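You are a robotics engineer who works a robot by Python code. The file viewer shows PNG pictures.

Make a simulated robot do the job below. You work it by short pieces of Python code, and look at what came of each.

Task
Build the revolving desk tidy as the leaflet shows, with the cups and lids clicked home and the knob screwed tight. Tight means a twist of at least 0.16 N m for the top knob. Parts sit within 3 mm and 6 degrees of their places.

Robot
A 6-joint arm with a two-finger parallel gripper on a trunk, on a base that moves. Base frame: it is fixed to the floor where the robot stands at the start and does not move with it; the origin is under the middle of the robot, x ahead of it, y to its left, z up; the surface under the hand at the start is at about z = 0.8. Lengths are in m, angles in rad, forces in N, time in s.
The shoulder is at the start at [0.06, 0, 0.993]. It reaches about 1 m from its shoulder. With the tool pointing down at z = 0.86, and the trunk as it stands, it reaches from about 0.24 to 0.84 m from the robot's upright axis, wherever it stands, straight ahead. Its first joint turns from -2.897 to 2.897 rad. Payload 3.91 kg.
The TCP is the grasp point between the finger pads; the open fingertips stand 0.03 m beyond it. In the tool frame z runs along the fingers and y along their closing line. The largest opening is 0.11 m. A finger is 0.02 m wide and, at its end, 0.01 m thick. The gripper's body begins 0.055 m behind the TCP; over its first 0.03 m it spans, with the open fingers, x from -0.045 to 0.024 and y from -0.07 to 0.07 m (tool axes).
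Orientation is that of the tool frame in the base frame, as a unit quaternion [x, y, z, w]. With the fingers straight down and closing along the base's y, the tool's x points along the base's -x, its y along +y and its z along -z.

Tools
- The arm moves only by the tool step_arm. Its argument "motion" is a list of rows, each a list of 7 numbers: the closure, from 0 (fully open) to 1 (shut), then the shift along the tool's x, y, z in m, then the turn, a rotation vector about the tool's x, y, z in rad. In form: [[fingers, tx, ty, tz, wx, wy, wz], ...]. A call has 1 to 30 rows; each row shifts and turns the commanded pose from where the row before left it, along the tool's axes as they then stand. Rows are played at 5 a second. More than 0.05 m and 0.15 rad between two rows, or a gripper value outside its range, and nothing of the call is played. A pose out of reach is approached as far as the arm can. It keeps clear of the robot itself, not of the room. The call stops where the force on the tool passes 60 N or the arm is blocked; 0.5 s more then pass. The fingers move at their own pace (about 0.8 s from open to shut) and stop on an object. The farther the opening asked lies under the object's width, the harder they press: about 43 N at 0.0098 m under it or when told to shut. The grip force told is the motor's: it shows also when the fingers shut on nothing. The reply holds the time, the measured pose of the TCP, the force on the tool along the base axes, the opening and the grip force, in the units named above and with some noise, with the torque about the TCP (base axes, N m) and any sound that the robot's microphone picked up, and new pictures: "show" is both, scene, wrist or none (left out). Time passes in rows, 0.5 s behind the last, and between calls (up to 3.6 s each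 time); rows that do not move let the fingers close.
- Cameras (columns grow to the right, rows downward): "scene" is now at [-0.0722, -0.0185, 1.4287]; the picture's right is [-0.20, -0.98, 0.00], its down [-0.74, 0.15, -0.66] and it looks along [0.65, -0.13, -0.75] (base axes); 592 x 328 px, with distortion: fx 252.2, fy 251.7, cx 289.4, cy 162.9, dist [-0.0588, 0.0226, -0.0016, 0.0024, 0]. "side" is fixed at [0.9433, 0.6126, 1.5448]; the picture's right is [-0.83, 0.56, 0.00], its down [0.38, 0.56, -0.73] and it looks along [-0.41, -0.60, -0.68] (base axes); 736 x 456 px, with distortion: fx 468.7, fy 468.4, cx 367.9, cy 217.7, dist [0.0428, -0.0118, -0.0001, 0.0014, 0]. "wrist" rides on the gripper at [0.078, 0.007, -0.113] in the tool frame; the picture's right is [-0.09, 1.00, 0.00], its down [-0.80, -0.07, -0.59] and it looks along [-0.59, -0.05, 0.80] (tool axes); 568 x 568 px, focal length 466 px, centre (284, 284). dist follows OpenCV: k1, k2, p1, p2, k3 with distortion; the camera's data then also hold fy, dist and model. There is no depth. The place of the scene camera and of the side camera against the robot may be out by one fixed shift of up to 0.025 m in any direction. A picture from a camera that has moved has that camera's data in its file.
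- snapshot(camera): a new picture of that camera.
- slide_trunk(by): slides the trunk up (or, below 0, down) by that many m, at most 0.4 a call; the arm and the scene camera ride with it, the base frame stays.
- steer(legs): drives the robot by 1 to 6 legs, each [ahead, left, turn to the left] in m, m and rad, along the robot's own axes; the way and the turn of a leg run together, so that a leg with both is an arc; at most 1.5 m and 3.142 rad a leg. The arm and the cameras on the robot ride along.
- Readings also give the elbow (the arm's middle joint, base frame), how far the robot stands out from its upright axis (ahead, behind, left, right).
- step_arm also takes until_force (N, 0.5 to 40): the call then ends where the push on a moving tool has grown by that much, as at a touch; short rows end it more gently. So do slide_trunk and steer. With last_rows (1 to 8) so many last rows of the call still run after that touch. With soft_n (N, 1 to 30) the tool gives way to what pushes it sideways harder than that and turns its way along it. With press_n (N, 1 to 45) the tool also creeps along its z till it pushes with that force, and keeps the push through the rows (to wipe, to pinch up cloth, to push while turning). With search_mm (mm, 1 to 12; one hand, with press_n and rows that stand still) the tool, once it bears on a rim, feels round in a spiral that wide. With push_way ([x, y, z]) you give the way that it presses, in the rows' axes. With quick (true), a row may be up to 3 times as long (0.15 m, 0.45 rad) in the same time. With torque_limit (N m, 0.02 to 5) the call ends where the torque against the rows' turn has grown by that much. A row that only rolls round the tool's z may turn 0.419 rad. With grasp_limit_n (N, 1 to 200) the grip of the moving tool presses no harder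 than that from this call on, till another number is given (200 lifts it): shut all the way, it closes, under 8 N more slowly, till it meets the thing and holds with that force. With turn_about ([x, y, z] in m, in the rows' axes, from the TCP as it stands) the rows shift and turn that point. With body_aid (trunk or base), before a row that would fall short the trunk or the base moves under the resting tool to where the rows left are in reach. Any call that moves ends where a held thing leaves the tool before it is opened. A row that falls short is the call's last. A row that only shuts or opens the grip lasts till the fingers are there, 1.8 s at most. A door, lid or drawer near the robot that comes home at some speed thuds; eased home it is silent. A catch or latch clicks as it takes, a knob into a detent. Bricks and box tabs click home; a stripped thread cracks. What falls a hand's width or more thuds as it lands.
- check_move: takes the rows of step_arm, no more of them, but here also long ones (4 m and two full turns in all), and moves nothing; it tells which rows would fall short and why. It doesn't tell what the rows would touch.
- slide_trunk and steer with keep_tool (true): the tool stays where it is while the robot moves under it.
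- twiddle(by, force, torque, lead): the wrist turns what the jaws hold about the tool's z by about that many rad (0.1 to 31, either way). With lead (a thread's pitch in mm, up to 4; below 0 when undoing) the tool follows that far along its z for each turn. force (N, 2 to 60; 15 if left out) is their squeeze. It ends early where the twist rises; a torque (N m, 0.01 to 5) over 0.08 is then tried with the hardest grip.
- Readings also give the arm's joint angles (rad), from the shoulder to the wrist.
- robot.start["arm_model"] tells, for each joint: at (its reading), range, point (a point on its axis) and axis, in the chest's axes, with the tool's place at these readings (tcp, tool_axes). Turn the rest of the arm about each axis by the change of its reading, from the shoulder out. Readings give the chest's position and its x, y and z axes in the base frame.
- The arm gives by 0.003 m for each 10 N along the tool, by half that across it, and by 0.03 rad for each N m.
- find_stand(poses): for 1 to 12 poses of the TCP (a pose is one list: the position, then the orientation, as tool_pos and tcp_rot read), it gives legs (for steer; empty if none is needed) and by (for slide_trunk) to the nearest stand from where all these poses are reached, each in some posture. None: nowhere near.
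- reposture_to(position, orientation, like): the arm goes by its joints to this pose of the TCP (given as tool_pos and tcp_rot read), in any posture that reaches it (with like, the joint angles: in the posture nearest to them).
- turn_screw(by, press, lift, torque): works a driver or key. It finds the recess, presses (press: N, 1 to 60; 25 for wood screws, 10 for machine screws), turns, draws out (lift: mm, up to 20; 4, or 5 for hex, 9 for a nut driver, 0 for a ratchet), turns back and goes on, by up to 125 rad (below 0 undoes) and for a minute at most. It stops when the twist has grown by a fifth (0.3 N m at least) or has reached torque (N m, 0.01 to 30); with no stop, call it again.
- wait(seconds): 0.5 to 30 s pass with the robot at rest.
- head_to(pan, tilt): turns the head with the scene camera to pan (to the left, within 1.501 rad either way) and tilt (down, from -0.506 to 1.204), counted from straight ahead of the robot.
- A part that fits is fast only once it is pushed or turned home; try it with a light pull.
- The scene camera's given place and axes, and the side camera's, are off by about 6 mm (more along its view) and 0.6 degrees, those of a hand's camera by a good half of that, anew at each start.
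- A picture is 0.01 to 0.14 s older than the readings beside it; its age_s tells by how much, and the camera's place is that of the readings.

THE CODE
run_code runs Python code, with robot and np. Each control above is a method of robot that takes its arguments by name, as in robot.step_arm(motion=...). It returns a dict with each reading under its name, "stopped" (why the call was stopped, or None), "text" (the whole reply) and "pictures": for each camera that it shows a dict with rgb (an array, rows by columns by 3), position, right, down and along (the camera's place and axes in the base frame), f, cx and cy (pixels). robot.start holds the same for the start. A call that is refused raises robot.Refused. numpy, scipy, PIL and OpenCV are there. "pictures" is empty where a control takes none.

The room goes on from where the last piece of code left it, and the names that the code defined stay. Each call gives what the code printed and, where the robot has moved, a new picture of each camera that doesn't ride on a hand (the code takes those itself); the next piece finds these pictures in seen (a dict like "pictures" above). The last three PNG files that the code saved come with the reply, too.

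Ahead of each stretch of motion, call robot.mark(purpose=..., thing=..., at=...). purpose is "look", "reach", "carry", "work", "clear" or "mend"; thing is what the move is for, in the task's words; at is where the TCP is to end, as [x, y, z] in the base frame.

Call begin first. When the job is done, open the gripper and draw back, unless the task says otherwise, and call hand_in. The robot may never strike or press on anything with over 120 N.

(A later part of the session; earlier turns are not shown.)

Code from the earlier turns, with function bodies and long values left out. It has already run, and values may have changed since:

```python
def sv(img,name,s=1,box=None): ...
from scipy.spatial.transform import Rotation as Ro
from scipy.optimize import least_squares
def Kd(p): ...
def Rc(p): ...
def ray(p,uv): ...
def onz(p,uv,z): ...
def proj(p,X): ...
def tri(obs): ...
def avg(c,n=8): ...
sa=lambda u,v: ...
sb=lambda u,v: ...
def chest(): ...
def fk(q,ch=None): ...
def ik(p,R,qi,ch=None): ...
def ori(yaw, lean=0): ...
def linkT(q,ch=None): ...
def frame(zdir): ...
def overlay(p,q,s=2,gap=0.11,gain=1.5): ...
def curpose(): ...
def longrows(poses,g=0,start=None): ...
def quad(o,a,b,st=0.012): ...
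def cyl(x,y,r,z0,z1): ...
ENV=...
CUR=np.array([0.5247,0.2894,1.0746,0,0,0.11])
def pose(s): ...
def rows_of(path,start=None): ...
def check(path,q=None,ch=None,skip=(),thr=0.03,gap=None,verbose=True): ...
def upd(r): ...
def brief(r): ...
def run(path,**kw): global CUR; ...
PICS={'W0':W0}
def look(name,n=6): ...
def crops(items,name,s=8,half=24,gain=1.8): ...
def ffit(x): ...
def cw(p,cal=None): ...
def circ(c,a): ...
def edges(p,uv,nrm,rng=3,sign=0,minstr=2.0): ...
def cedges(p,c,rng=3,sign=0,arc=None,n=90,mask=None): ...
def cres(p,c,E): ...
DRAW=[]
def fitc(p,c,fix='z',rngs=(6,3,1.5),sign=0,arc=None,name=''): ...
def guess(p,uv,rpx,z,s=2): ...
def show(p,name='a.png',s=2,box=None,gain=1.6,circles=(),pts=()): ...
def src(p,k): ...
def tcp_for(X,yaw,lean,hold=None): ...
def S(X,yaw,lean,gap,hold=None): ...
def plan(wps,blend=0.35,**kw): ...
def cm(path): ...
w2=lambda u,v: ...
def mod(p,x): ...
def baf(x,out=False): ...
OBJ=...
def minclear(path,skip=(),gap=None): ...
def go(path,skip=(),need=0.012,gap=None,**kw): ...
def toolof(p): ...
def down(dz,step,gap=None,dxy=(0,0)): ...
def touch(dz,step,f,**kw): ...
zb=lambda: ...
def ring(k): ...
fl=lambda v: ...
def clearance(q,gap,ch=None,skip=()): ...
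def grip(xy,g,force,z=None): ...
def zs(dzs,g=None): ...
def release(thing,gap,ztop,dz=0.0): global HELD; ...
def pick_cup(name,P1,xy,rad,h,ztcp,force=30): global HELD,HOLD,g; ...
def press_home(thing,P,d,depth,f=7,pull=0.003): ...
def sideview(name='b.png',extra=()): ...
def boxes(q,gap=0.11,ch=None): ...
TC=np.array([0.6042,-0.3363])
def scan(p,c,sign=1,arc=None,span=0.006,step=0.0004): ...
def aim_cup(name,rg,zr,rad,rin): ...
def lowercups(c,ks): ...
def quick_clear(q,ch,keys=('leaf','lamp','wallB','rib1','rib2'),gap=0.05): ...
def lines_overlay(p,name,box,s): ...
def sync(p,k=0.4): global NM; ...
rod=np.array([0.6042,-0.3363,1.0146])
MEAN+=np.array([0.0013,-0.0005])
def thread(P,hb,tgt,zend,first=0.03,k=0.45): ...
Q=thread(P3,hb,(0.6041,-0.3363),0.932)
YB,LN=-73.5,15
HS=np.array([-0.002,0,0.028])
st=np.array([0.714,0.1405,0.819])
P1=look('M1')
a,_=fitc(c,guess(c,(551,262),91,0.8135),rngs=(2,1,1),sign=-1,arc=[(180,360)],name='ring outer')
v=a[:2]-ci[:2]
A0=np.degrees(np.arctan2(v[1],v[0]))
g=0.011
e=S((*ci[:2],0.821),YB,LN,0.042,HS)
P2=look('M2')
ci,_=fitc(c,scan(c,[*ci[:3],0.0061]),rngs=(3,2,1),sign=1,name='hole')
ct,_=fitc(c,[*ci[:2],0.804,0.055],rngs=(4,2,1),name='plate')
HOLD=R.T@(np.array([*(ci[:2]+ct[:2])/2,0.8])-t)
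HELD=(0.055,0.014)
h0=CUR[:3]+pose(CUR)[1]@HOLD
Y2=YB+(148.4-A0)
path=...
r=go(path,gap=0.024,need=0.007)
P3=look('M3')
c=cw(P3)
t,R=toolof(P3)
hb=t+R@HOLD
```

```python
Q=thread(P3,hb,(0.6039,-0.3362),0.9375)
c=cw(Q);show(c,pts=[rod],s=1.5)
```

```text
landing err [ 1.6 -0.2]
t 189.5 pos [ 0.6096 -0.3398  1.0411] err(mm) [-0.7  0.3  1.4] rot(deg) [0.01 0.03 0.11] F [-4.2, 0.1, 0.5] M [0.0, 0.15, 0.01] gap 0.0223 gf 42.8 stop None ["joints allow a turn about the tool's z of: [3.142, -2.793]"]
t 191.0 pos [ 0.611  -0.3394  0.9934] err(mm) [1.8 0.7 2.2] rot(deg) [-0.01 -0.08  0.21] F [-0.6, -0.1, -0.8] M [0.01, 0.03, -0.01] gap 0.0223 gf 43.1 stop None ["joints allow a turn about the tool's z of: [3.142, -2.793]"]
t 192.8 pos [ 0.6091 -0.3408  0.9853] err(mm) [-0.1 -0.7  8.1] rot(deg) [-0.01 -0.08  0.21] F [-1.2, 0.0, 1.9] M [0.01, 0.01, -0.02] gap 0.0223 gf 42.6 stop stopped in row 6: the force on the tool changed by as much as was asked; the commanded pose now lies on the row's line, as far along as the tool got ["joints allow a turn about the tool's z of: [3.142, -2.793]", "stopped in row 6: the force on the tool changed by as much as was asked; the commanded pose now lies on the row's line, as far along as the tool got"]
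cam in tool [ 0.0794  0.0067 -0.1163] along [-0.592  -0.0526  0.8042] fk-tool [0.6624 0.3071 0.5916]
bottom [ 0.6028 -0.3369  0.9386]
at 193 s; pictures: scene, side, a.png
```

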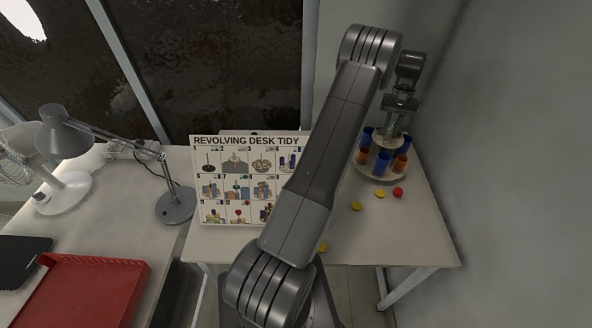

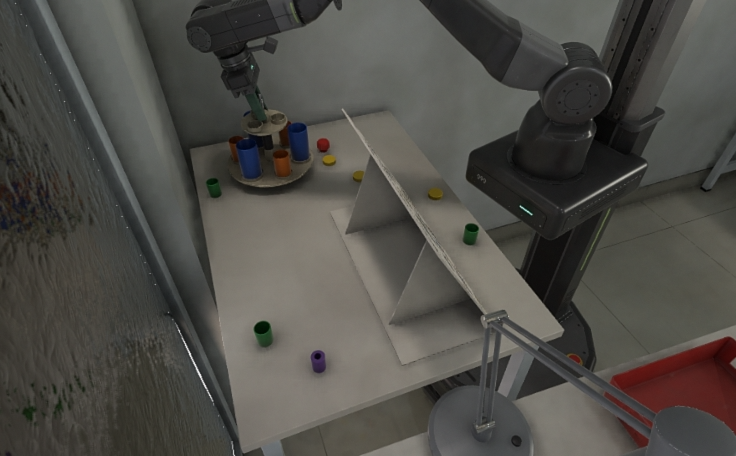

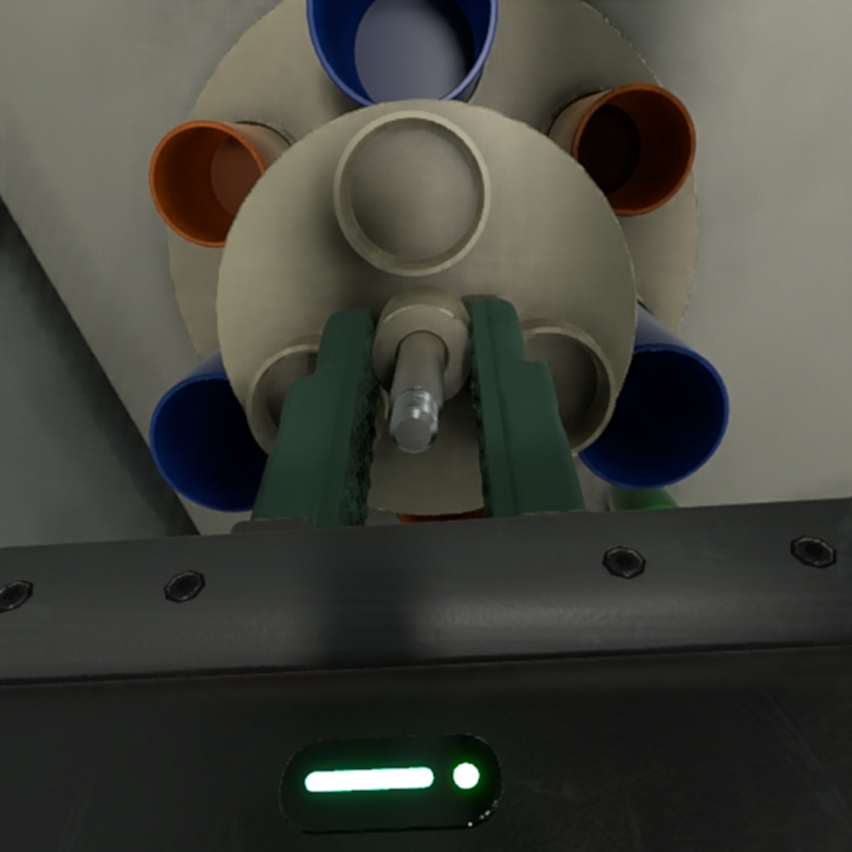

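```python
r=release('small tray',0.04,1.07)
UC=np.array([0.6037,-0.3364]);UA=28.4;UR=0.0341;UF=0.942;UT=0.9515
def uring(k): a=np.radians(UA+120*k);return UC+UR*np.array([np.cos(a),np.sin(a)])
ENV['stack']=np.r_[cyl(*TC,0.012,0.867,0.968),cyl(*UC,0.055,0.938,0.942),np.vstack([cyl(*uring(k),0.018,0.946,0.9515) for k in range(3)])]
P=look('M4');c=cw(P)
for k in range(3):
    a,_=fitc(c,scan(c,[*uring(k),UT,0.0168],sign=1,step=0.0005,span=0.003),rngs=(1.5,1),sign=1,name='ring%d'%k);print('   ',(a[:2]-uring(k))*1e3)
show(c,'b.png',s=3,box=(130,0,440,300),pts=[rod])
x,y=OBJ['g3'][:2];YB=-60
path=plan([(CUR[0]+0.005,CUR[1]+0.01,1.09,-33,14,0.042),(0.75,-0.08,1.06,-50,4,0.046),(x,y,1.0,YB,0,0.048),(x,y,0.877,YB,0,0.048)],blend=[(0.9,0.2),0.45,(0.45,0.7)])
robot.mark(purpose='reach',thing='green cup',at=[x,y,0.851])
check([path[-1],(x,y,0.851,YB,0,0.048)],q=check(path,verbose=False),thr=0.06)
r=go(path,need=0.009)
P1=look('G1');c=cw(P1)
ci,_=fitc(c,scan(c,[x,y,0.84,0.0135],step=0.001),rngs=(3,2,1),sign=1,name='inner');print(toolof(P1)[0])
fitc(c,[*ci[:3],0.015],rngs=(2,1),sign=1,arc=[(180,360)],name='outer')
fitc(c,[*ci[:2],0.8,0.015],rngs=(3,2,1),arc=[(10,170)],fix='zr',name='foot')
show(c)
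```

```text
t 194.5 pos [ 0.6106 -0.339   1.0696] err(mm) [ 1.4  1.1 -0.4] rot(deg) [-0.01 -0.08  0.21] F [-0.6, 0.1, 1.1] M [0.01, -0.03, 0.04] gap 0.0399 gf 0.1 stop None ["joints allow a turn about the tool's z of: [3.142, -2.793]"]
cam in tool [ 0.0786  0.0059 -0.1145] along [-0.5932 -0.0523  0.8033] fk-tool [-1.3722 -0.8701 -0.2589]
ring0 [0.63412, -0.32098, 0.9515, 0.01676] n 50 med 0.09 inl 1.00
    [ 0.4242 -0.8013]
ring1 [0.57491, -0.31982, 0.9515, 0.01678] n 90 med 0.06 inl 1.00
    [ 0.254  -1.2865]
ring2 [0.60348, -0.37157, 0.9515, 0.01673] n 55 med 0.07 inl 1.00
    [ 0.7334 -1.0849]
rows 2 ikerr 0.0000 limit margin [2.8  0.79 0.83 2.86 0.96 1.89] maxdq [0.   0.04 0.01 0.   0.03 0.  ] min|q5| 1.01
 qend [-0.06  1.27  0.    0.87 -0.    1.01  1.11]  near: [(('f1', 'g3'), (0.008, 1)), (('f2', 'g3'), (0.008, 1)), (('F1', 'g3'), (0.018, 1)), (('F2', 'g3'), (0.018, 1))]
rows 16 ikerr 0.0000 limit margin [2.16 0.84 0.61 2.82 0.31 1.89] maxdq [0.07 0.07 0.08 0.02 0.07 0.11] min|q5| 1.04
 qend [-0.06  1.22  0.    0.88 -0.    1.04  1.11]  near: [(('f1', 'g3'), (0.01, 15)), (('f2', 'g3'), (0.01, 15))]
every row is in reach
t 198.7 pos [0.839  0.1174 0.8769] err(mm) [-1.  -0.6 -0.1] rot(deg) [-0.26  0.02 -0.16] F [0.8, -0.5, -0.2] M [0.02, 0.0, -0.01] gap 0.0491 gf 0.0 stop None ["joints allow a turn about the tool's z of: [1.92, -4.014]"]
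cam in tool [ 0.0793  0.0063 -0.1144] along [-0.589  -0.0498  0.8065] fk-tool [-0.8341 -1.3217  2.2722]
inner [0.84057, 0.11872, 0.84, 0.01373] n 63 med 0.17 inl 0.86
[0.8384 0.1174 0.8776]
outer [0.84009, 0.11977, 0.84, 0.01477] n 45 med 0.09 inl 1.00
foot [0.84071, 0.11886, 0.8, 0.015] n 33 med 0.11 inl 1.00
at 199 s; pictures: scene, side, b.png, a.png
```

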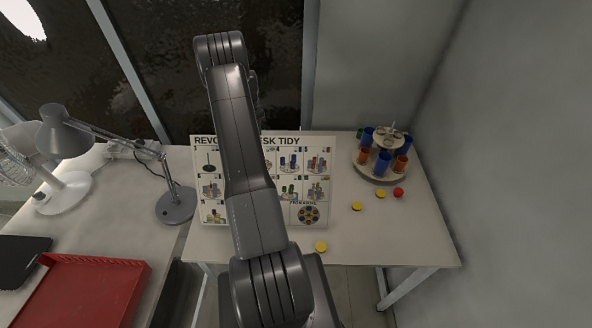

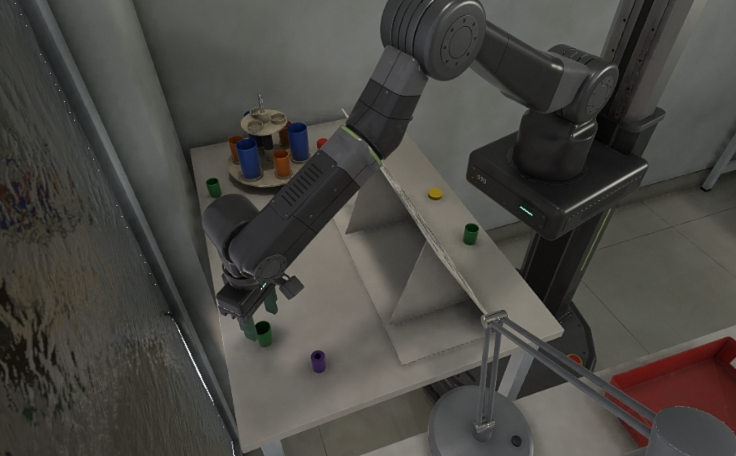

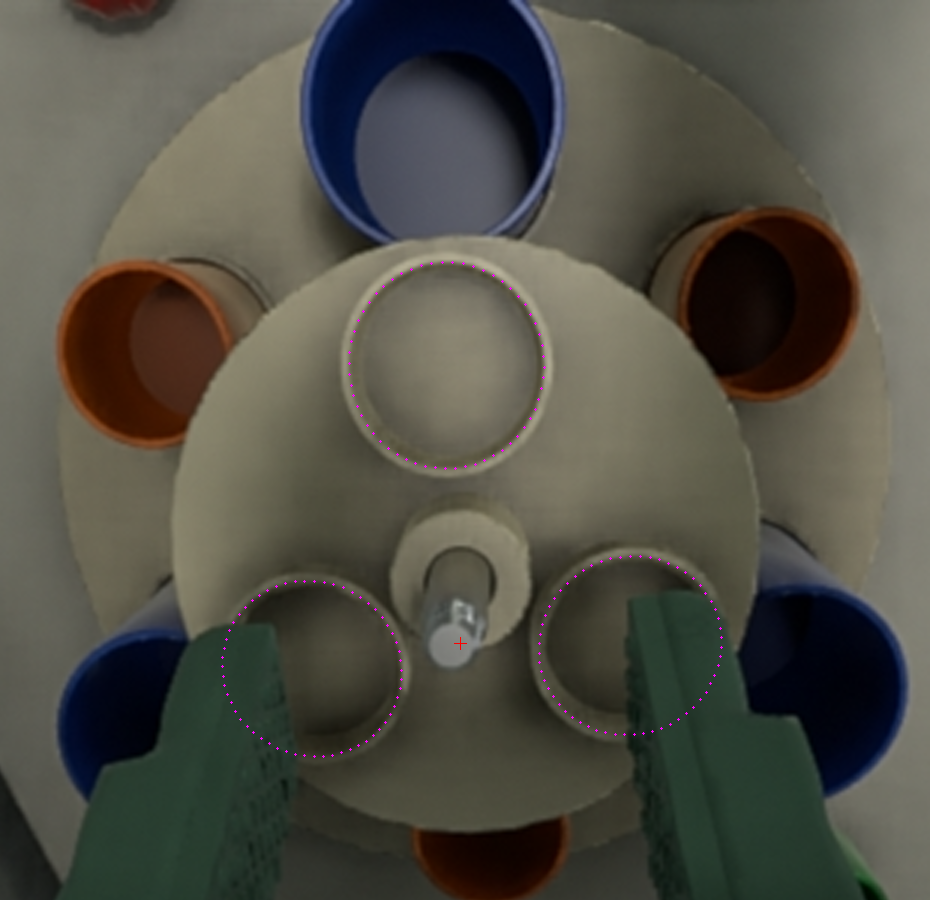

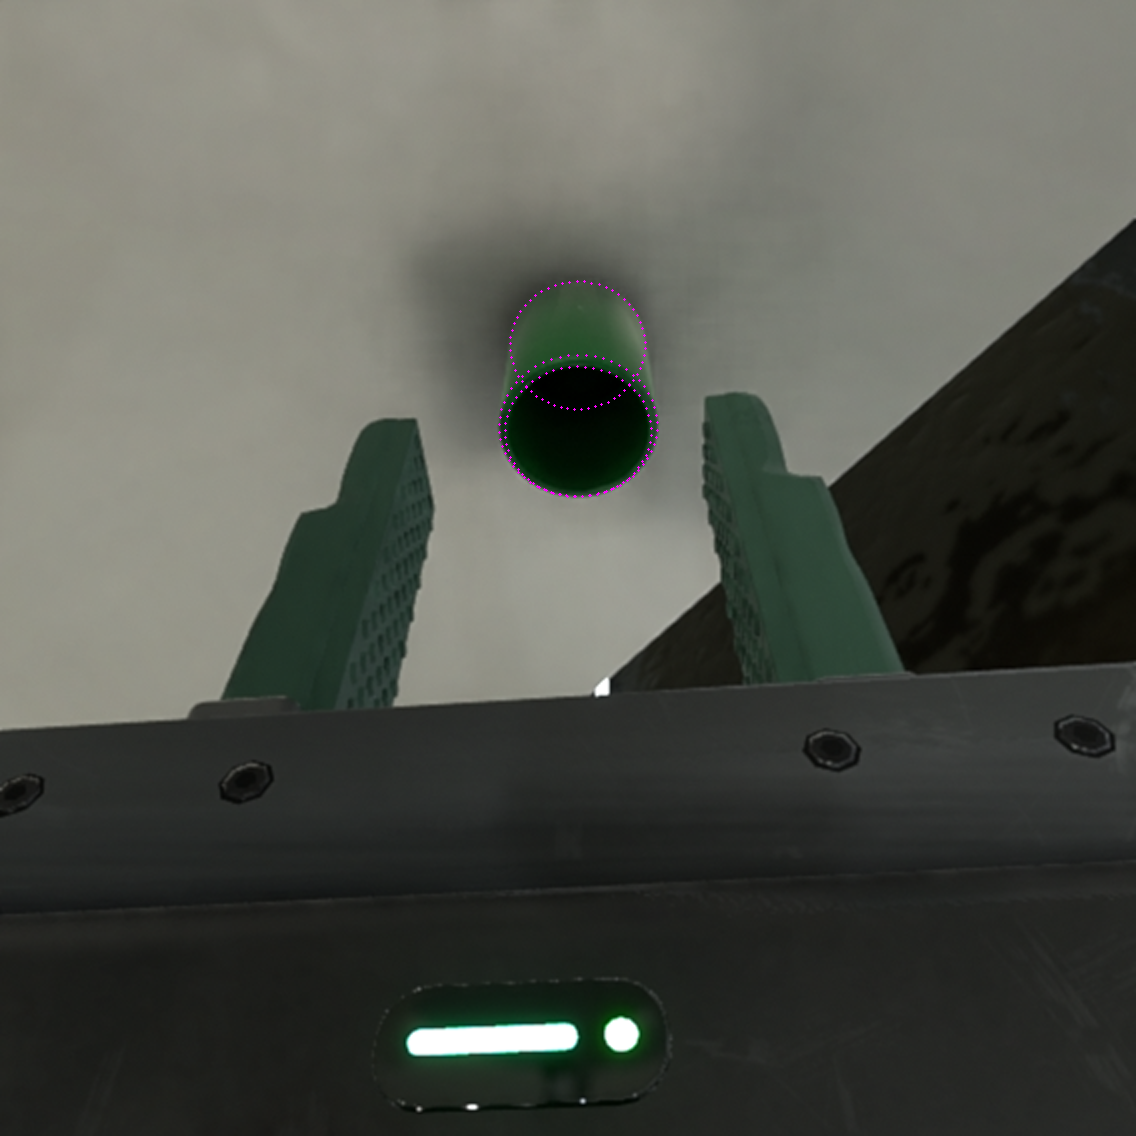

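```python
UC=np.array([0.6042,-0.3370])
h0=pick_cup('g3',P1,(0.8404,0.1192),0.015,0.04,0.854)
rg=uring(2);Y2=-120
path=plan([S((h0[0],h0[1],1.02),YB,0,g),S((0.74,-0.15,1.06),-90,0,g),S((rg[0]+0.02,rg[1]-0.003,1.05),Y2,0,g),S((*rg,1.01),Y2,0,g),S((*rg,UT+0.009),Y2,0,g)],blend=[(0.6,0.4),0.45,(0.2,0.6),(0.4,0.4)],acc=0.4)
robot.mark(purpose='carry',thing='green cup',at=fl(tcp_for((*rg,UF),Y2,0)))
r=go(path,gap=0.03,need=0.005)
hb,d,cr=aim_cup('g3',rg,UT,0.015,0.0166)
```

```text
landing err [-1.  -0.7]
t 201.2 pos [0.8423 0.1195 0.8539] err(mm) [ 1.9  0.3 -0.1] rot(deg) [-0.1   0.06 -0.  ] F [0.4, 0.2, -0.4] M [-0.03, -0.01, -0.01] gap 0.0293 gf 27.6 stop None ['mean force: [-0.39, -0.86, 0.21]', "joints allow a turn about the tool's z of: [1.92, -4.014]"]
cam in tool [ 0.08    0.0073 -0.1137] along [-0.5929 -0.0523  0.8037] fk-tool [-0.9523 -1.2865  1.3912]
inner [0.84162, 0.11996, 0.84, 0.0138] n 57 med 0.18 inl 0.86
bottom [0.84174, 0.12014, 0.8, 0.015] n 36 med 0.13 inl 1.00
hold [0.0005 0.0003 0.0543] [0.0004 0.     0.0143]
  landing err [1.1 0.2]
rows 21 ikerr 0.0000 limit margin [2.09 0.82 0.68 2.86 0.55 1.67] maxdq [0.07 0.06 0.09 0.   0.1  0.03] min|q5| 1.03
 qend [0.77 1.03 0.   0.84 0.   1.26 1.33]  near: [(('held', 'stack'), (0.008, 20)), (('held', 'rod'), (0.014, 18)), (('f2', 'rod'), (0.016, 19)), (('F2', 'rod'), (0.018, 19)), (('f2', 'stack'), (0.019, 20))]
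every row is in reach
t 206.6 pos [ 0.6025 -0.3713  1.0168] err(mm) [-0.2  0.1  2. ] rot(deg) [-0.02  0.26  0.26] F [-0.5, -0.5, -0.2] M [0.0, 0.03, -0.02] gap 0.0293 gf 27.7 stop None ["joints allow a turn about the tool's z of: [1.571, -4.189]"]
cam in tool [ 0.0764  0.0074 -0.1123] along [-0.5932 -0.0501  0.8035] fk-tool [-1.318  -0.9492 -2.0449]
hb [ 0.6023 -0.3718  0.9616] ring [ 0.6032 -0.3711]
bottom [0.60238, -0.37171, 0.96163, 0.015] n 43 med 0.19 inl 0.95
ring [0.60168, -0.37195, 0.9515, 0.0166] n 31 med 0.24 inl 0.97
  landing err [-0.4 -0.7]
d [-0.7065 -0.24  ] cb-hb [0.0495 0.1004] cr-rg [-1.5725 -0.8664]
at 207 s; pictures: scene, side, b.png, a.png
```

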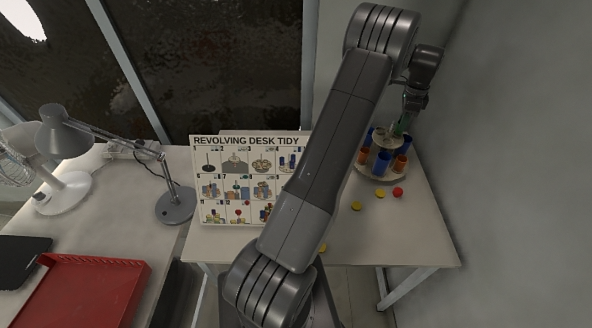

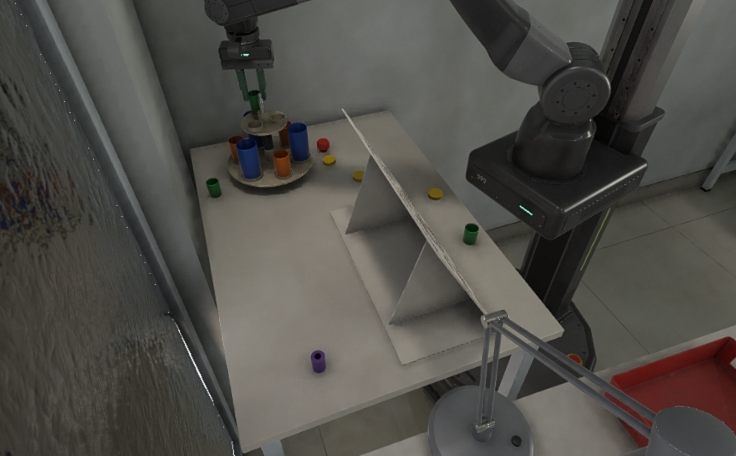

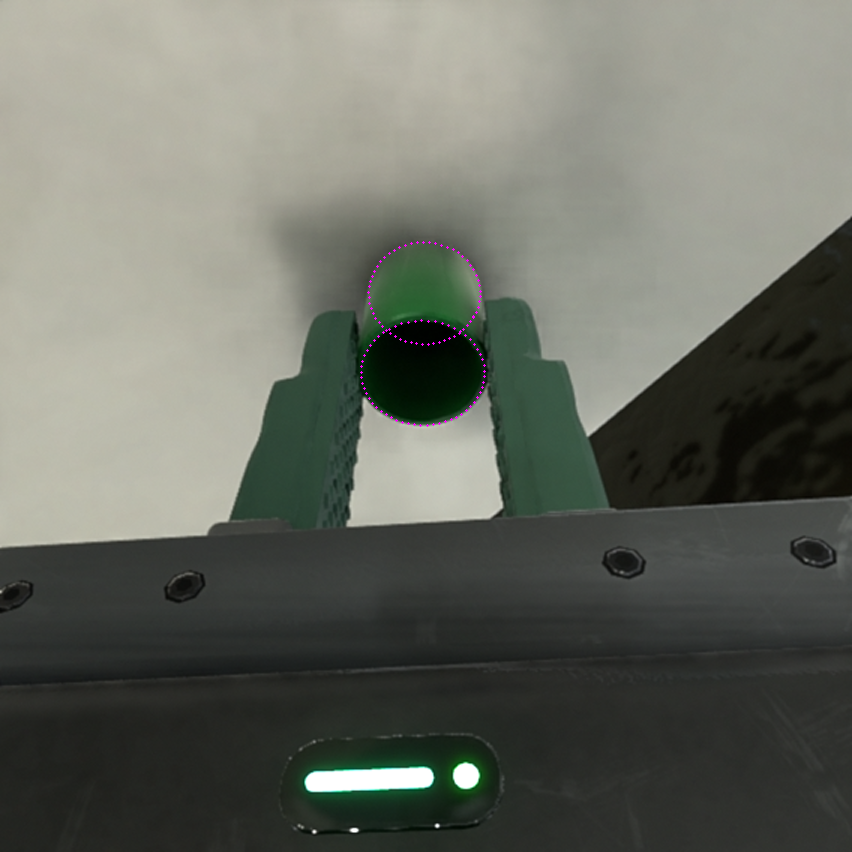

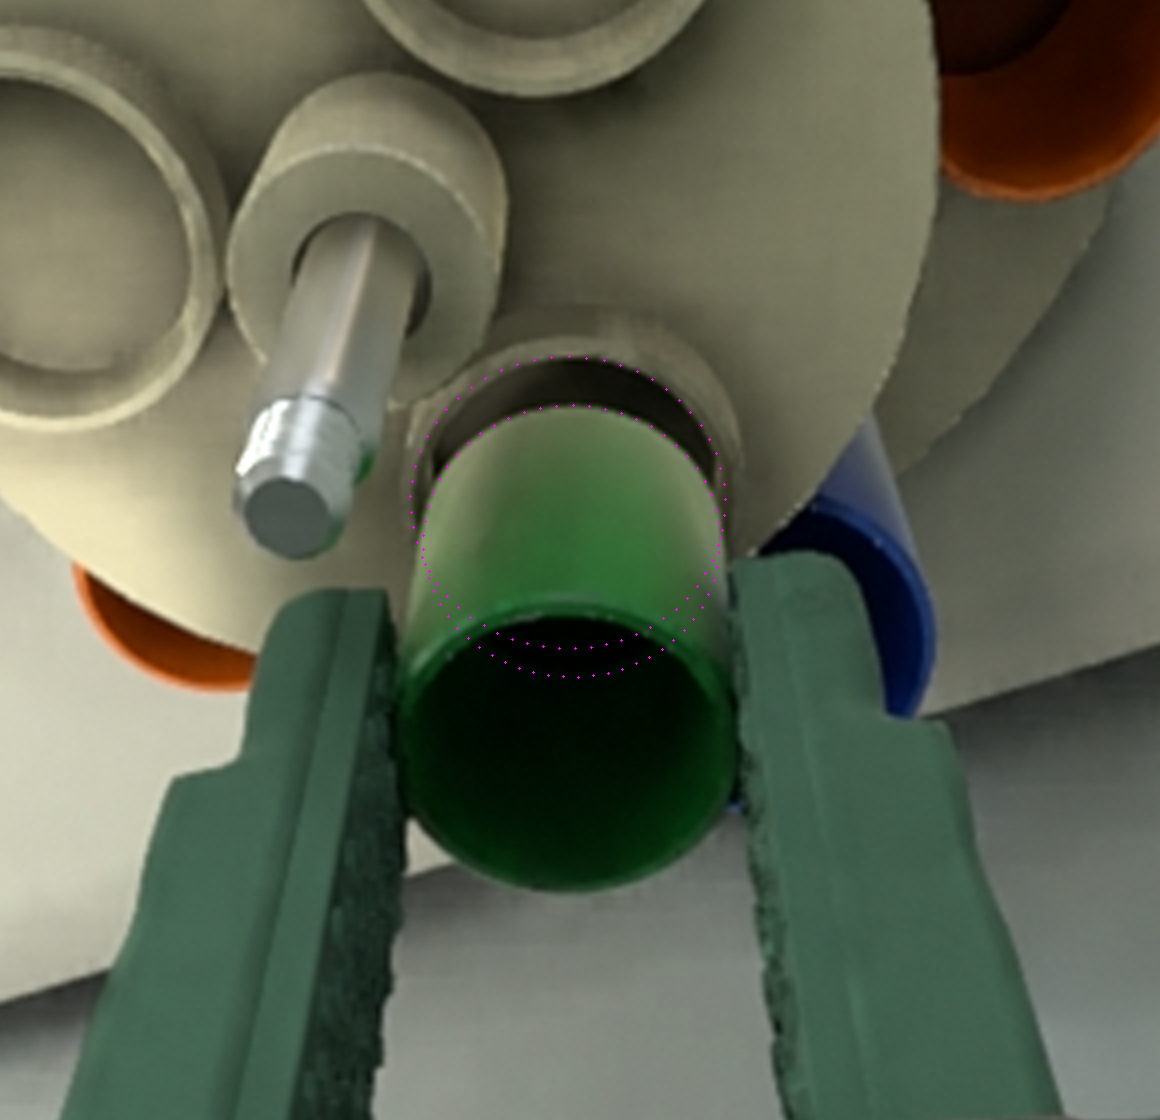

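```python
def pullview(name='a.png',box=(140,60,430,340)):
    P=look('pulled',3);A=PICS['pressed']
    im=np.hstack([p['rgb'][box[1]:box[3],box[0]:box[2]] for p in (A,P)]);sv(np.clip(im*2,0,255),name,2.5)
    print('rose',(toolof(P)[0]-toolof(A)[0])*1e3);return P
ok=press_home('green cup',PICS['g3_aim'],d,hb[2]-UF)
P=pullview()
HG=np.array([0,0,0.022]);g1=np.array([0.764,-0.3228,0.832]);hd=HELD;HELD=None
for ln in (10,15,20,25):
  for yw in (-150,-170,-185):
    print(ln,yw,end=' ');check([S(g1+[0,0,z],yw,ln,0.046,HG) for z in (0.2,0.1,0)],thr=0.045,skip=('g1',))
HELD=hd
```

```text
t 209.0 pos [ 0.6031 -0.3717  0.9968] err(mm) [1.8 0.6 8.5] rot(deg) [-0.06  0.1   0.  ] F [0.5, 0.3, 1.3] M [0.04, 0.01, 0.01] gap 0.0293 gf 27.8 stop stopped in row 10: the force on the tool changed by as much as was asked; the commanded pose now lies on the row's line, as far along as the tool got ["joints allow a turn about the tool's z of: [1.571, -4.189]", "stopped in row 10: the force on the tool changed by as much as was asked; the commanded pose now lies on the row's line, as far along as the tool got"]
cam in tool [ 0.0779  0.008  -0.1143] along [-0.5924 -0.0514  0.804 ] fk-tool [-2.4113 -1.7089 -0.3009]
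bottom z 0.942659040954661
cam in tool [ 0.0779  0.008  -0.1143] along [-0.5924 -0.0514  0.804 ] fk-tool [-2.4113 -1.7089 -0.3009]
rose [0. 0. 0.]
10 -150 rows 3 ikerr 0.0000 limit margin [2.24 0.63 0.33 2.69 0.51 1.01] maxdq [0.   0.14 0.09 0.01 0.18 0.03] min|q5| 1.19
 qend [0.62 1.43 0.   0.45 0.17 1.19 1.94]  near: [(('fore2', 'wallB'), (0.0, 1)), (('cam', 'wallB'), (0.0, 0)), (('body', 'cB'), (0.003, 2)), (('body', 'wallB'), (0.004, 0)), (('plug', 'cB'), (0.021, 2)), (('F1', 'wallB'), (0.023, 0)), (('wrist', 'wallB'), (0.025, 2)), (('f1', 'wallB'), (0.026, 0)), (('F2', 'cB'), (0.027, 2)), (('F2', 'base'), (0.029, 2))]
10 -170 rows 3 ikerr 0.0000 limit margin [2.25 0.67 0.42 2.73 0.61 0.66] maxdq [0.   0.14 0.08 0.01 0.18 0.02] min|q5| 1.09
 qend [0.61 1.39 0.   0.54 0.14 1.09 2.3 ]  near: [(('cam', 'wallB'), (0.0, 0)), (('fore2', 'wallB'), (0.001, 2)), (('plug', 'cB'), (0.005, 2)), (('body', 'cB'), (0.02, 2)), (('body', 'wallB'), (0.021, 1)), (('wrist', 'cB'), (0.028, 2)), (('wrist', 'wallB'), (0.029, 2)), (('wrist', 'stack'), (0.03, 2)), (('plug', 'c5'), (0.032, 2)), (('f1', 'wallB'), (0.034, 2))]
10 -185 rows 3 ikerr 0.0000 limit margin [2.27 0.68 0.47 2.77 0.66 0.38] maxdq [0.   0.14 0.08 0.01 0.18 0.02] min|q5| 1.03
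 qend [0.6  1.38 0.   0.58 0.1  1.03 2.59]  near: [(('cam', 'wallB'), (0.0, 0)), (('fore2', 'wallB'), (0.003, 2)), (('plug', 'cB'), (0.007, 2)), (('wrist', 'cB'), (0.027, 2)), (('body', 'cB'), (0.027, 2)), (('wrist', 'wallB'), (0.031, 2)), (('wrist', 'stack'), (0.031, 2)), (('body', 'c5'), (0.036, 2)), (('plug', 'c5'), (0.036, 2)), (('body', 'wallB'), (0.037, 2))]
15 -150 rows 3 ikerr 0.0000 limit margin [2.22 0.65 0.38 2.6  0.56 1.04] maxdq [0.   0.14 0.08 0.01 0.17 0.04] min|q5| 1.15
 qend [0.65 1.41 0.   0.48 0.26 1.15 1.88]  near: [(('cam', 'wallB'), (0.0, 0)), (('body', 'cB'), (0.0, 2)), (('fore2', 'wallB'), (0.001, 2)), (('body', 'wallB'), (0.011, 0)), (('plug', 'cB'), (0.02, 2)), (('F2', 'cB'), (0.021, 2)), (('wrist', 'stack'), (0.023, 2)), (('F1', 'wallB'), (0.024, 0)), (('f2', 'cB'), (0.025, 2)), (('f1', 'wallB'), (0.026, 0))]
15 -170 rows 3 ikerr 0.0000 limit margin [2.23 0.69 0.5  2.64 0.7  0.7 ] maxdq [0.   0.14 0.07 0.02 0.17 0.04] min|q5| 1.00
 qend [0.63 1.36 0.   0.6  0.22 1.   2.24]  near: [(('cam', 'wallB'), (0.0, 0)), (('plug', 'cB'), (0.0, 2)), (('body', 'cB'), (0.011, 2)), (('fore2', 'wallB'), (0.013, 2)), (('wrist', 'stack'), (0.019, 2)), (('wrist', 'cB'), (0.02, 2)), (('plug', 'c5'), (0.024, 2)), (('body', 'wallB'), (0.028, 2)), (('plug', 'stack'), (0.028, 2)), (('f1', 'wallB'), (0.033, 0))]
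15 -185 rows 3 ikerr 0.0000 limit margin [2.25 0.72 0.57 2.7  0.79 0.42] maxdq [0.   0.14 0.07 0.01 0.17 0.03] min|q5| 0.91
 qend [0.61 1.34 0.   0.67 0.16 0.91 2.53]  near: [(('cam', 'wallB'), (0.0, 0)), (('plug', 'cB'), (0.0, 2)), (('fore2', 'wallB'), (0.016, 2)), (('body', 'cB'), (0.018, 2)), (('wrist', 'cB'), (0.019, 2)), (('wrist', 'stack'), (0.02, 2)), (('plug', 'stack'), (0.027, 2)), (('body', 'c5'), (0.029, 2)), (('plug', 'c5'), (0.032, 2)), (('f1', 'base'), (0.038, 2))]
20 -150 rows 3 ikerr 0.0000 limit margin [2.19 0.66 0.42 2.5  0.6  1.09] maxdq [0.   0.14 0.07 0.02 0.16 0.06] min|q5| 1.13
 qend [0.67 1.4  0.   0.5  0.36 1.13 1.81]  near: [(('body', 'cB'), (0.0, 2)), (('cam', 'wallB'), (0.006, 2)), (('fore2', 'wallB'), (0.012, 2)), (('wrist', 'stack'), (0.013, 2)), (('body', 'wallB'), (0.015, 0)), (('F2', 'cB'), (0.016, 2)), (('f2', 'cB'), (0.02, 2)), (('wrist', 'cB'), (0.02, 2)), (('plug', 'cB'), (0.02, 2)), (('plug', 'c5'), (0.02, 2))]
20 -170 rows 3 ikerr 0.0000 limit margin [2.21 0.72 0.57 2.55 0.79 0.75] maxdq [0.   0.15 0.06 0.03 0.16 0.05] min|q5| 0.93
 qend [0.65 1.34 0.   0.65 0.32 0.93 2.15]  near: [(('plug', 'cB'), (0.0, 2)), (('body', 'cB'), (0.002, 2)), (('cam', 'wallB'), (0.004, 2)), (('wrist', 'stack'), (0.007, 2)), (('wrist', 'cB'), (0.011, 2)), (('plug', 'c5'), (0.018, 2)), (('plug', 'stack'), (0.019, 2)), (('fore2', 'wallB'), (0.023, 2)), (('f2', 'cB'), (0.026, 2)), (('F2', 'cB'), (0.026, 2))]
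20 -185 rows 3 ikerr 0.0000 limit margin [2.24 0.75 0.66 2.62 0.9  0.46] maxdq [0.   0.15 0.06 0.03 0.17 0.04] min|q5| 0.80
 qend [0.63 1.31 0.   0.73 0.24 0.8  2.46]  near: [(('plug', 'cB'), (0.0, 2)), (('cam', 'wallB'), (0.004, 2)), (('wrist', 'stack'), (0.008, 2)), (('body', 'cB'), (0.009, 2)), (('wrist', 'cB'), (0.011, 2)), (('plug', 'stack'), (0.017, 2)), (('body', 'c5'), (0.021, 2)), (('plug', 'c5'), (0.028, 2)), (('fore2', 'wallB'), (0.029, 2)), (('wrist', 'rod'), (0.032, 2))]
25 -150 rows 3 ikerr 0.0000 limit margin [2.16 0.66 0.45 2.4  0.64 1.13] maxdq [0.   0.15 0.06 0.02 0.15 0.07] min|q5| 1.11
 qend [0.7  1.4  0.   0.52 0.46 1.11 1.74]  near: [(('body', 'cB'), (0.0, 2)), (('wrist', 'stack'), (0.003, 2)), (('body', 'stack'), (0.01, 2)), (('F2', 'cB'), (0.011, 2)), (('cam', 'wallB'), (0.012, 1)), (('plug', 'c5'), (0.012, 2)), (('wrist', 'cB'), (0.015, 2)), (('f2', 'cB'), (0.016, 2)), (('plug', 'stack'), (0.018, 2)), (('body', 'wallB'), (0.02, 1))]
25 -170 rows 3 ikerr 0.0000 limit margin [2.19 0.73 0.63 2.44 0.87 0.81] maxdq [0.   0.15 0.05 0.04 0.16 0.07] min|q5| 0.87
 qend [0.67 1.33 0.   0.69 0.43 0.87 2.06]  near: [(('wrist', 'stack'), (0.0, 2)), (('body', 'cB'), (0.0, 2)), (('plug', 'cB'), (0.0, 2)), (('wrist', 'cB'), (0.004, 2)), (('wrist', 'rod'), (0.01, 2)), (('plug', 'c5'), (0.011, 2)), (('cam', 'wallB'), (0.012, 1)), (('plug', 'stack'), (0.014, 2)), (('f2', 'cB'), (0.02, 2)), (('F2', 'cB'), (0.02, 2))]
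25 -185 rows 3 ikerr 0.0000 limit margin [2.22 0.77 0.73 2.52 1.01 0.52] maxdq [0.   0.15 0.05 0.04 0.16 0.06] min|q5| 0.71
 qend [0.64 1.29 0.   0.79 0.35 0.71 2.36]  near: [(('wrist', 'stack'), (0.0, 2)), (('body', 'cB'), (0.0, 2)), (('plug', 'cB'), (0.0, 2)), (('wrist', 'cB'), (0.006, 2)), (('body', 'c5'), (0.014, 2)), (('plug', 'stack'), (0.014, 2)), (('cam', 'wallB'), (0.016, 1)), (('wrist', 'rod'), (0.021, 2)), (('body', 'stack'), (0.022, 2)), (('plug', 'c5'), (0.025, 2))]
at 209 s; pictures: scene, side, a.png
```

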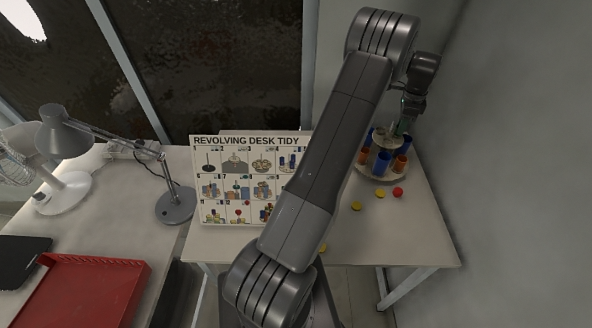

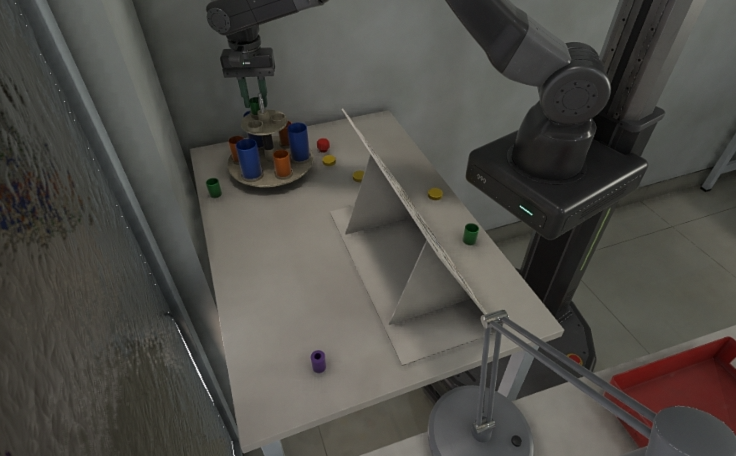

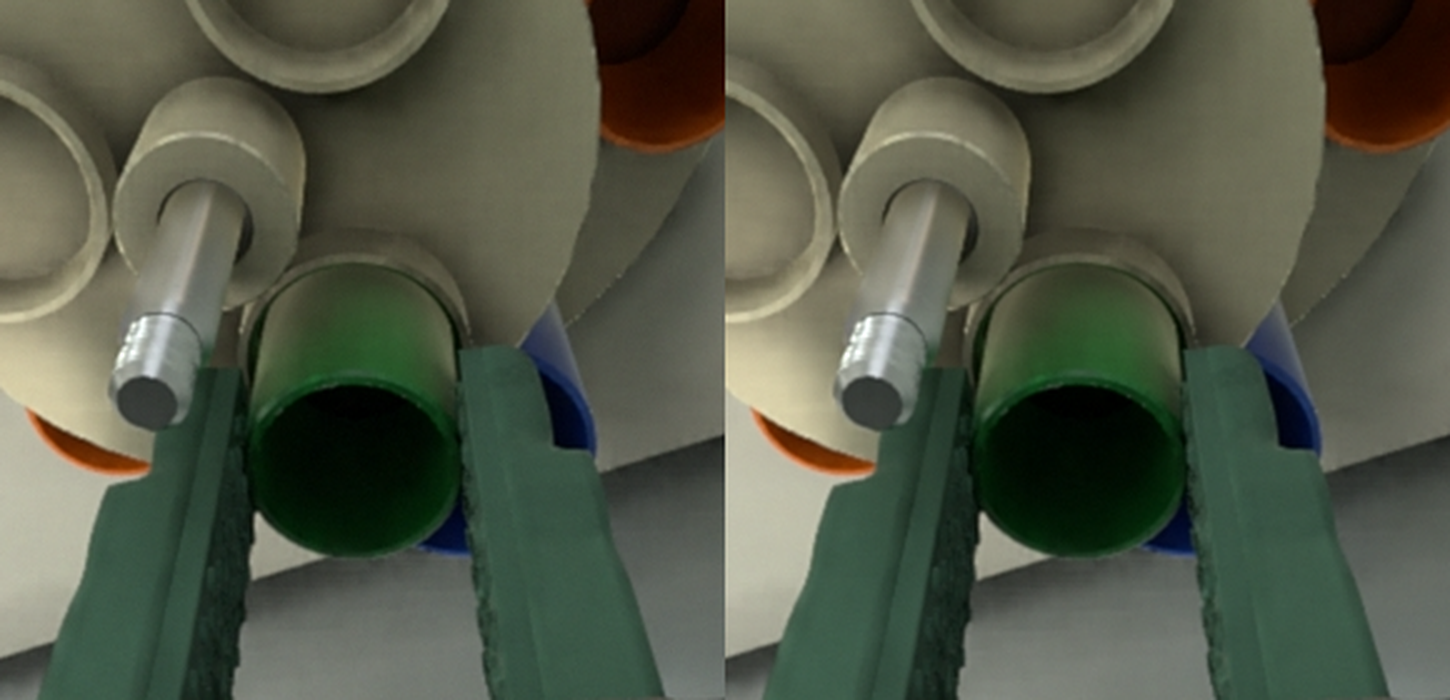

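```python
z0=CUR[2]
r=run(zs([-0.0025,-0.005,-0.005,-0.005]))
A=look('pressed',3)
if 'snap' in r['text']:
    r=run(zs([0.005,0.008,0.008,0.008,0.008]));P=pullview()
```

```text
t 209.8 pos [ 0.6026 -0.3713  0.9955] err(mm) [1.3 1.  3.5] rot(deg) [0. 0. 0.] F [-0.7, -0.4, 10.5] M [0.14, 0.04, 0.02] gap 0.0293 gf 27.7 stop None ['mean force: [-0.18, -0.18, 10.2]', "joints allow a turn about the tool's z of: [1.571, -4.189]"]
cam in tool [ 0.0777  0.0071 -0.1152] along [-0.5918 -0.0519  0.8043] fk-tool [ 0.458  -1.1078  1.3853]
at 210 s; pictures: scene, side
```

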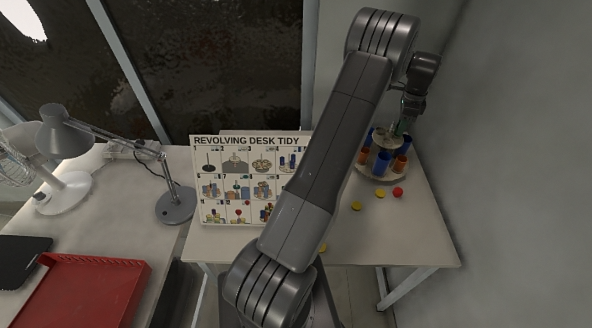

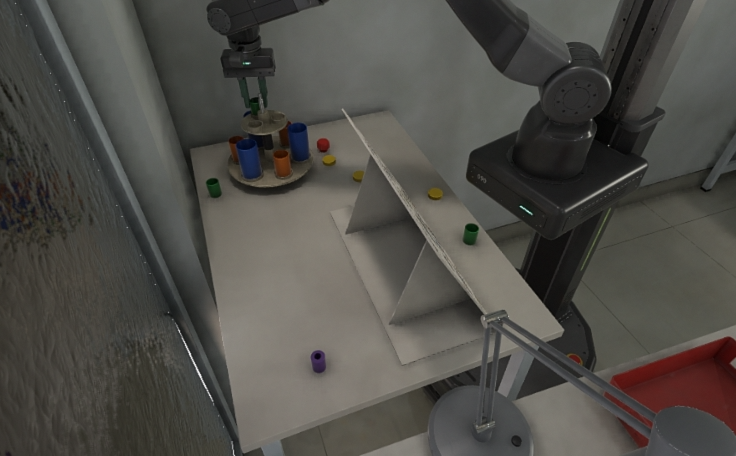

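```python
r=run(zs([-0.0015,-0.003,-0.003,-0.003]))
A=look('pressed',3)
r=run(zs([0.006,0.0115,0.0115,0.0115,0.0115]));P=pullview()
```

```text
t 210.7 pos [ 0.6027 -0.3716  0.9951] err(mm) [1.4 0.7 6.1] rot(deg) [0. 0. 0.] F [-1.2, -0.6, 14.3] M [0.2, 0.03, -0.01] gap 0.0293 gf 27.4 stop None ['mean force: [-0.41, -0.27, 14.3]', "joints allow a turn about the tool's z of: [1.571, -4.189]"]
cam in tool [ 0.0775  0.0071 -0.1152] along [-0.5913 -0.0517  0.8047] fk-tool [ 0.408  -0.3081  0.3917]
t 211.8 pos [ 0.6042 -0.3706  0.9997] err(mm) [ 2.9  1.7 -0.8] rot(deg) [-0.11  0.2   0.  ] F [-0.6, -0.8, -0.7] M [-0.03, 0.0, 0.01] gap 0.0293 gf 27.6 stop None ['mean force: [-0.09, -0.81, 0.13]', "joints allow a turn about the tool's z of: [1.571, -4.189]"]
cam in tool [ 0.0779  0.0077 -0.1148] along [-0.5907 -0.0506  0.8053] fk-tool [-1.4354  0.0048  0.0838]
rose [1.3065 1.0697 4.3767]
at 212 s; pictures: scene, side, a.png
```

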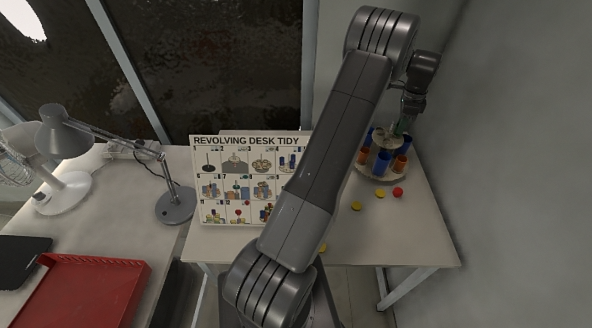

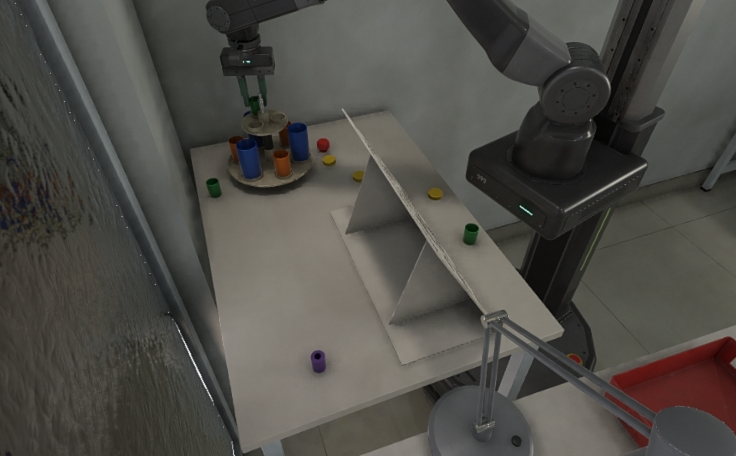

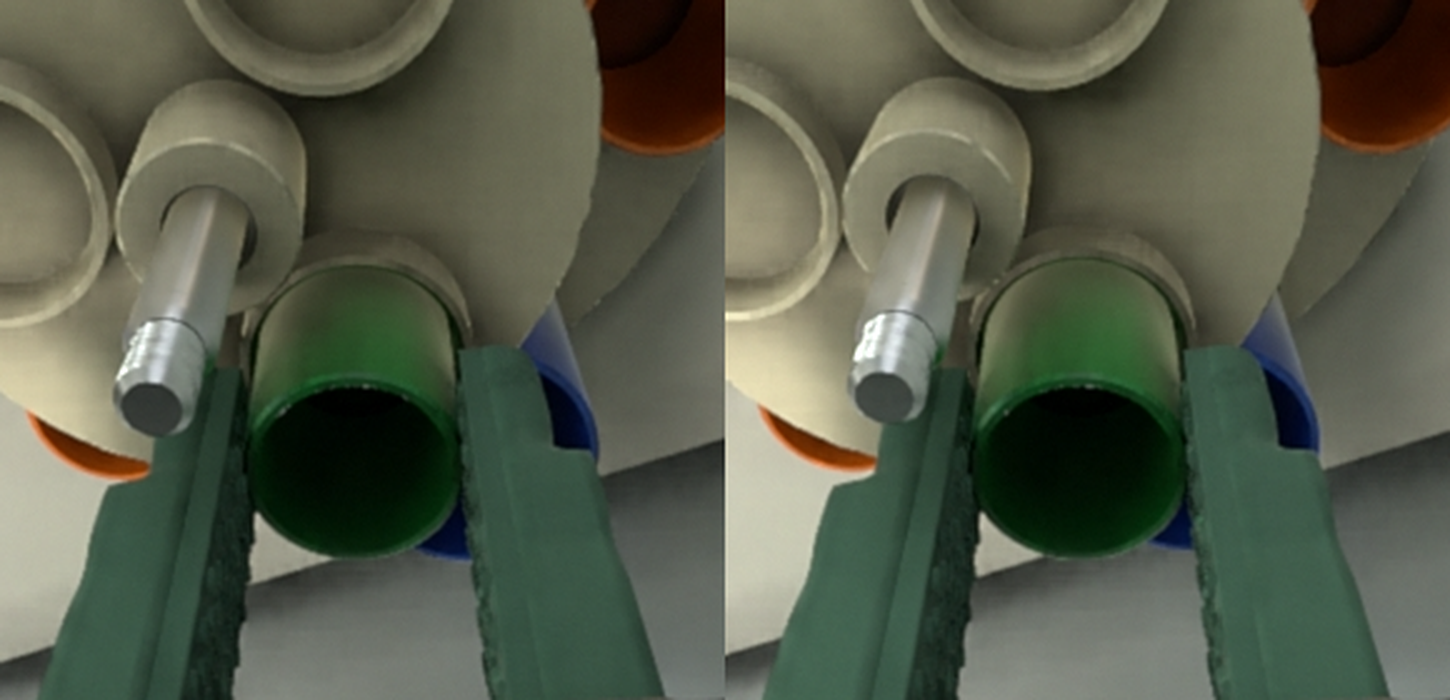

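```python
def trayfit(P,draw=None,init=None):
    c0=cw(P);x=np.array([0,0,np.radians(UA),*UC,0.938]) if init is None else init.copy()
    def cam(x):
        R=Ro.from_rotvec([x[0],x[1],0]).as_matrix()@Ro.from_euler('z',x[2]).as_matrix()
        o=dict(c0);o['position']=R.T@(c0['position']-x[3:]);o['right'],o['down'],o['along']=(R.T@Rc(c0).T).T;return o
    F=[([0,0,0.004,0.055],0,None),([0,0,0.03,0.0118],0,None),([0,0,0.004,0.0119],0,[(30,150)]),([0,0,0.03,0.0061],1,[(0,180)])]
    for k in range(3):
        a=np.radians(120*k);F+=[([UR*np.cos(a),UR*np.sin(a),0.0135,0.0167],1,None),([UR*np.cos(a),UR*np.sin(a),0.0135,0.01825],-1,[(180,360)])]
    for rng in (6,4,2.5,1.5):
        cc=cam(x);E=[cedges(cc,np.array(f),rng,sg,arc) for f,sg,arc in F]
        def res(x):
            cc=cam(x);return np.concatenate([cres(cc,np.array(f[0]),e) for f,e in zip(F,E) if len(e)>1])
        s=least_squares(res,x,loss='cauchy',f_scale=max(0.3,rng/5),x_scale=[.02,.02,.02,1e-3,1e-3,1e-3]);x=s.x
    t,R=toolof(P);hb=t+R@HOLD
    Rt=Ro.from_rotvec([x[0],x[1],0]).as_matrix()@Ro.from_euler('z',x[2]).as_matrix()
    seats=[x[3:]+Rt@[UR*np.cos(np.radians(120*k)),UR*np.sin(np.radians(120*k)),0.004] for k in range(3)]
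    k=np.argmin([np.linalg.norm((hb-s_)[:2]) for s_ in seats])
    print('tilt/yaw',np.degrees(x[:3]).round(2),'pos',x[3:],'inl %.2f'%(np.abs(s.fun)<0.6).mean(),len(s.fun),'held-seat',((hb-seats[k])*1e3).round(2))
    if draw: show(cam(x),draw,s=3,box=(80,0,460,340),circles=[f[0] for f in F],gain=2)
    return x,seats
trayfit(PICS['g3_aim']);trayfit(PICS['pressed'],'a.png');trayfit(PICS['pulled'],'b.png')
```

```text
tilt/yaw [ 0.22 -0.26 28.93] pos [ 0.6034 -0.3373  0.9392] inl 0.83 412 held-seat [-0.46 -0.38 18.59]
tilt/yaw [ 2.32 -0.21 29.88] pos [ 0.6038 -0.3362  0.9387] inl 0.82 408 held-seat [-0.49 -0.99  0.03]
tilt/yaw [ 0.28 -0.13 30.56] pos [ 0.6044 -0.3361  0.9382] inl 0.82 412 held-seat [-0.2  -0.35  3.66]
at 212 s; pictures: a.png, b.png
```

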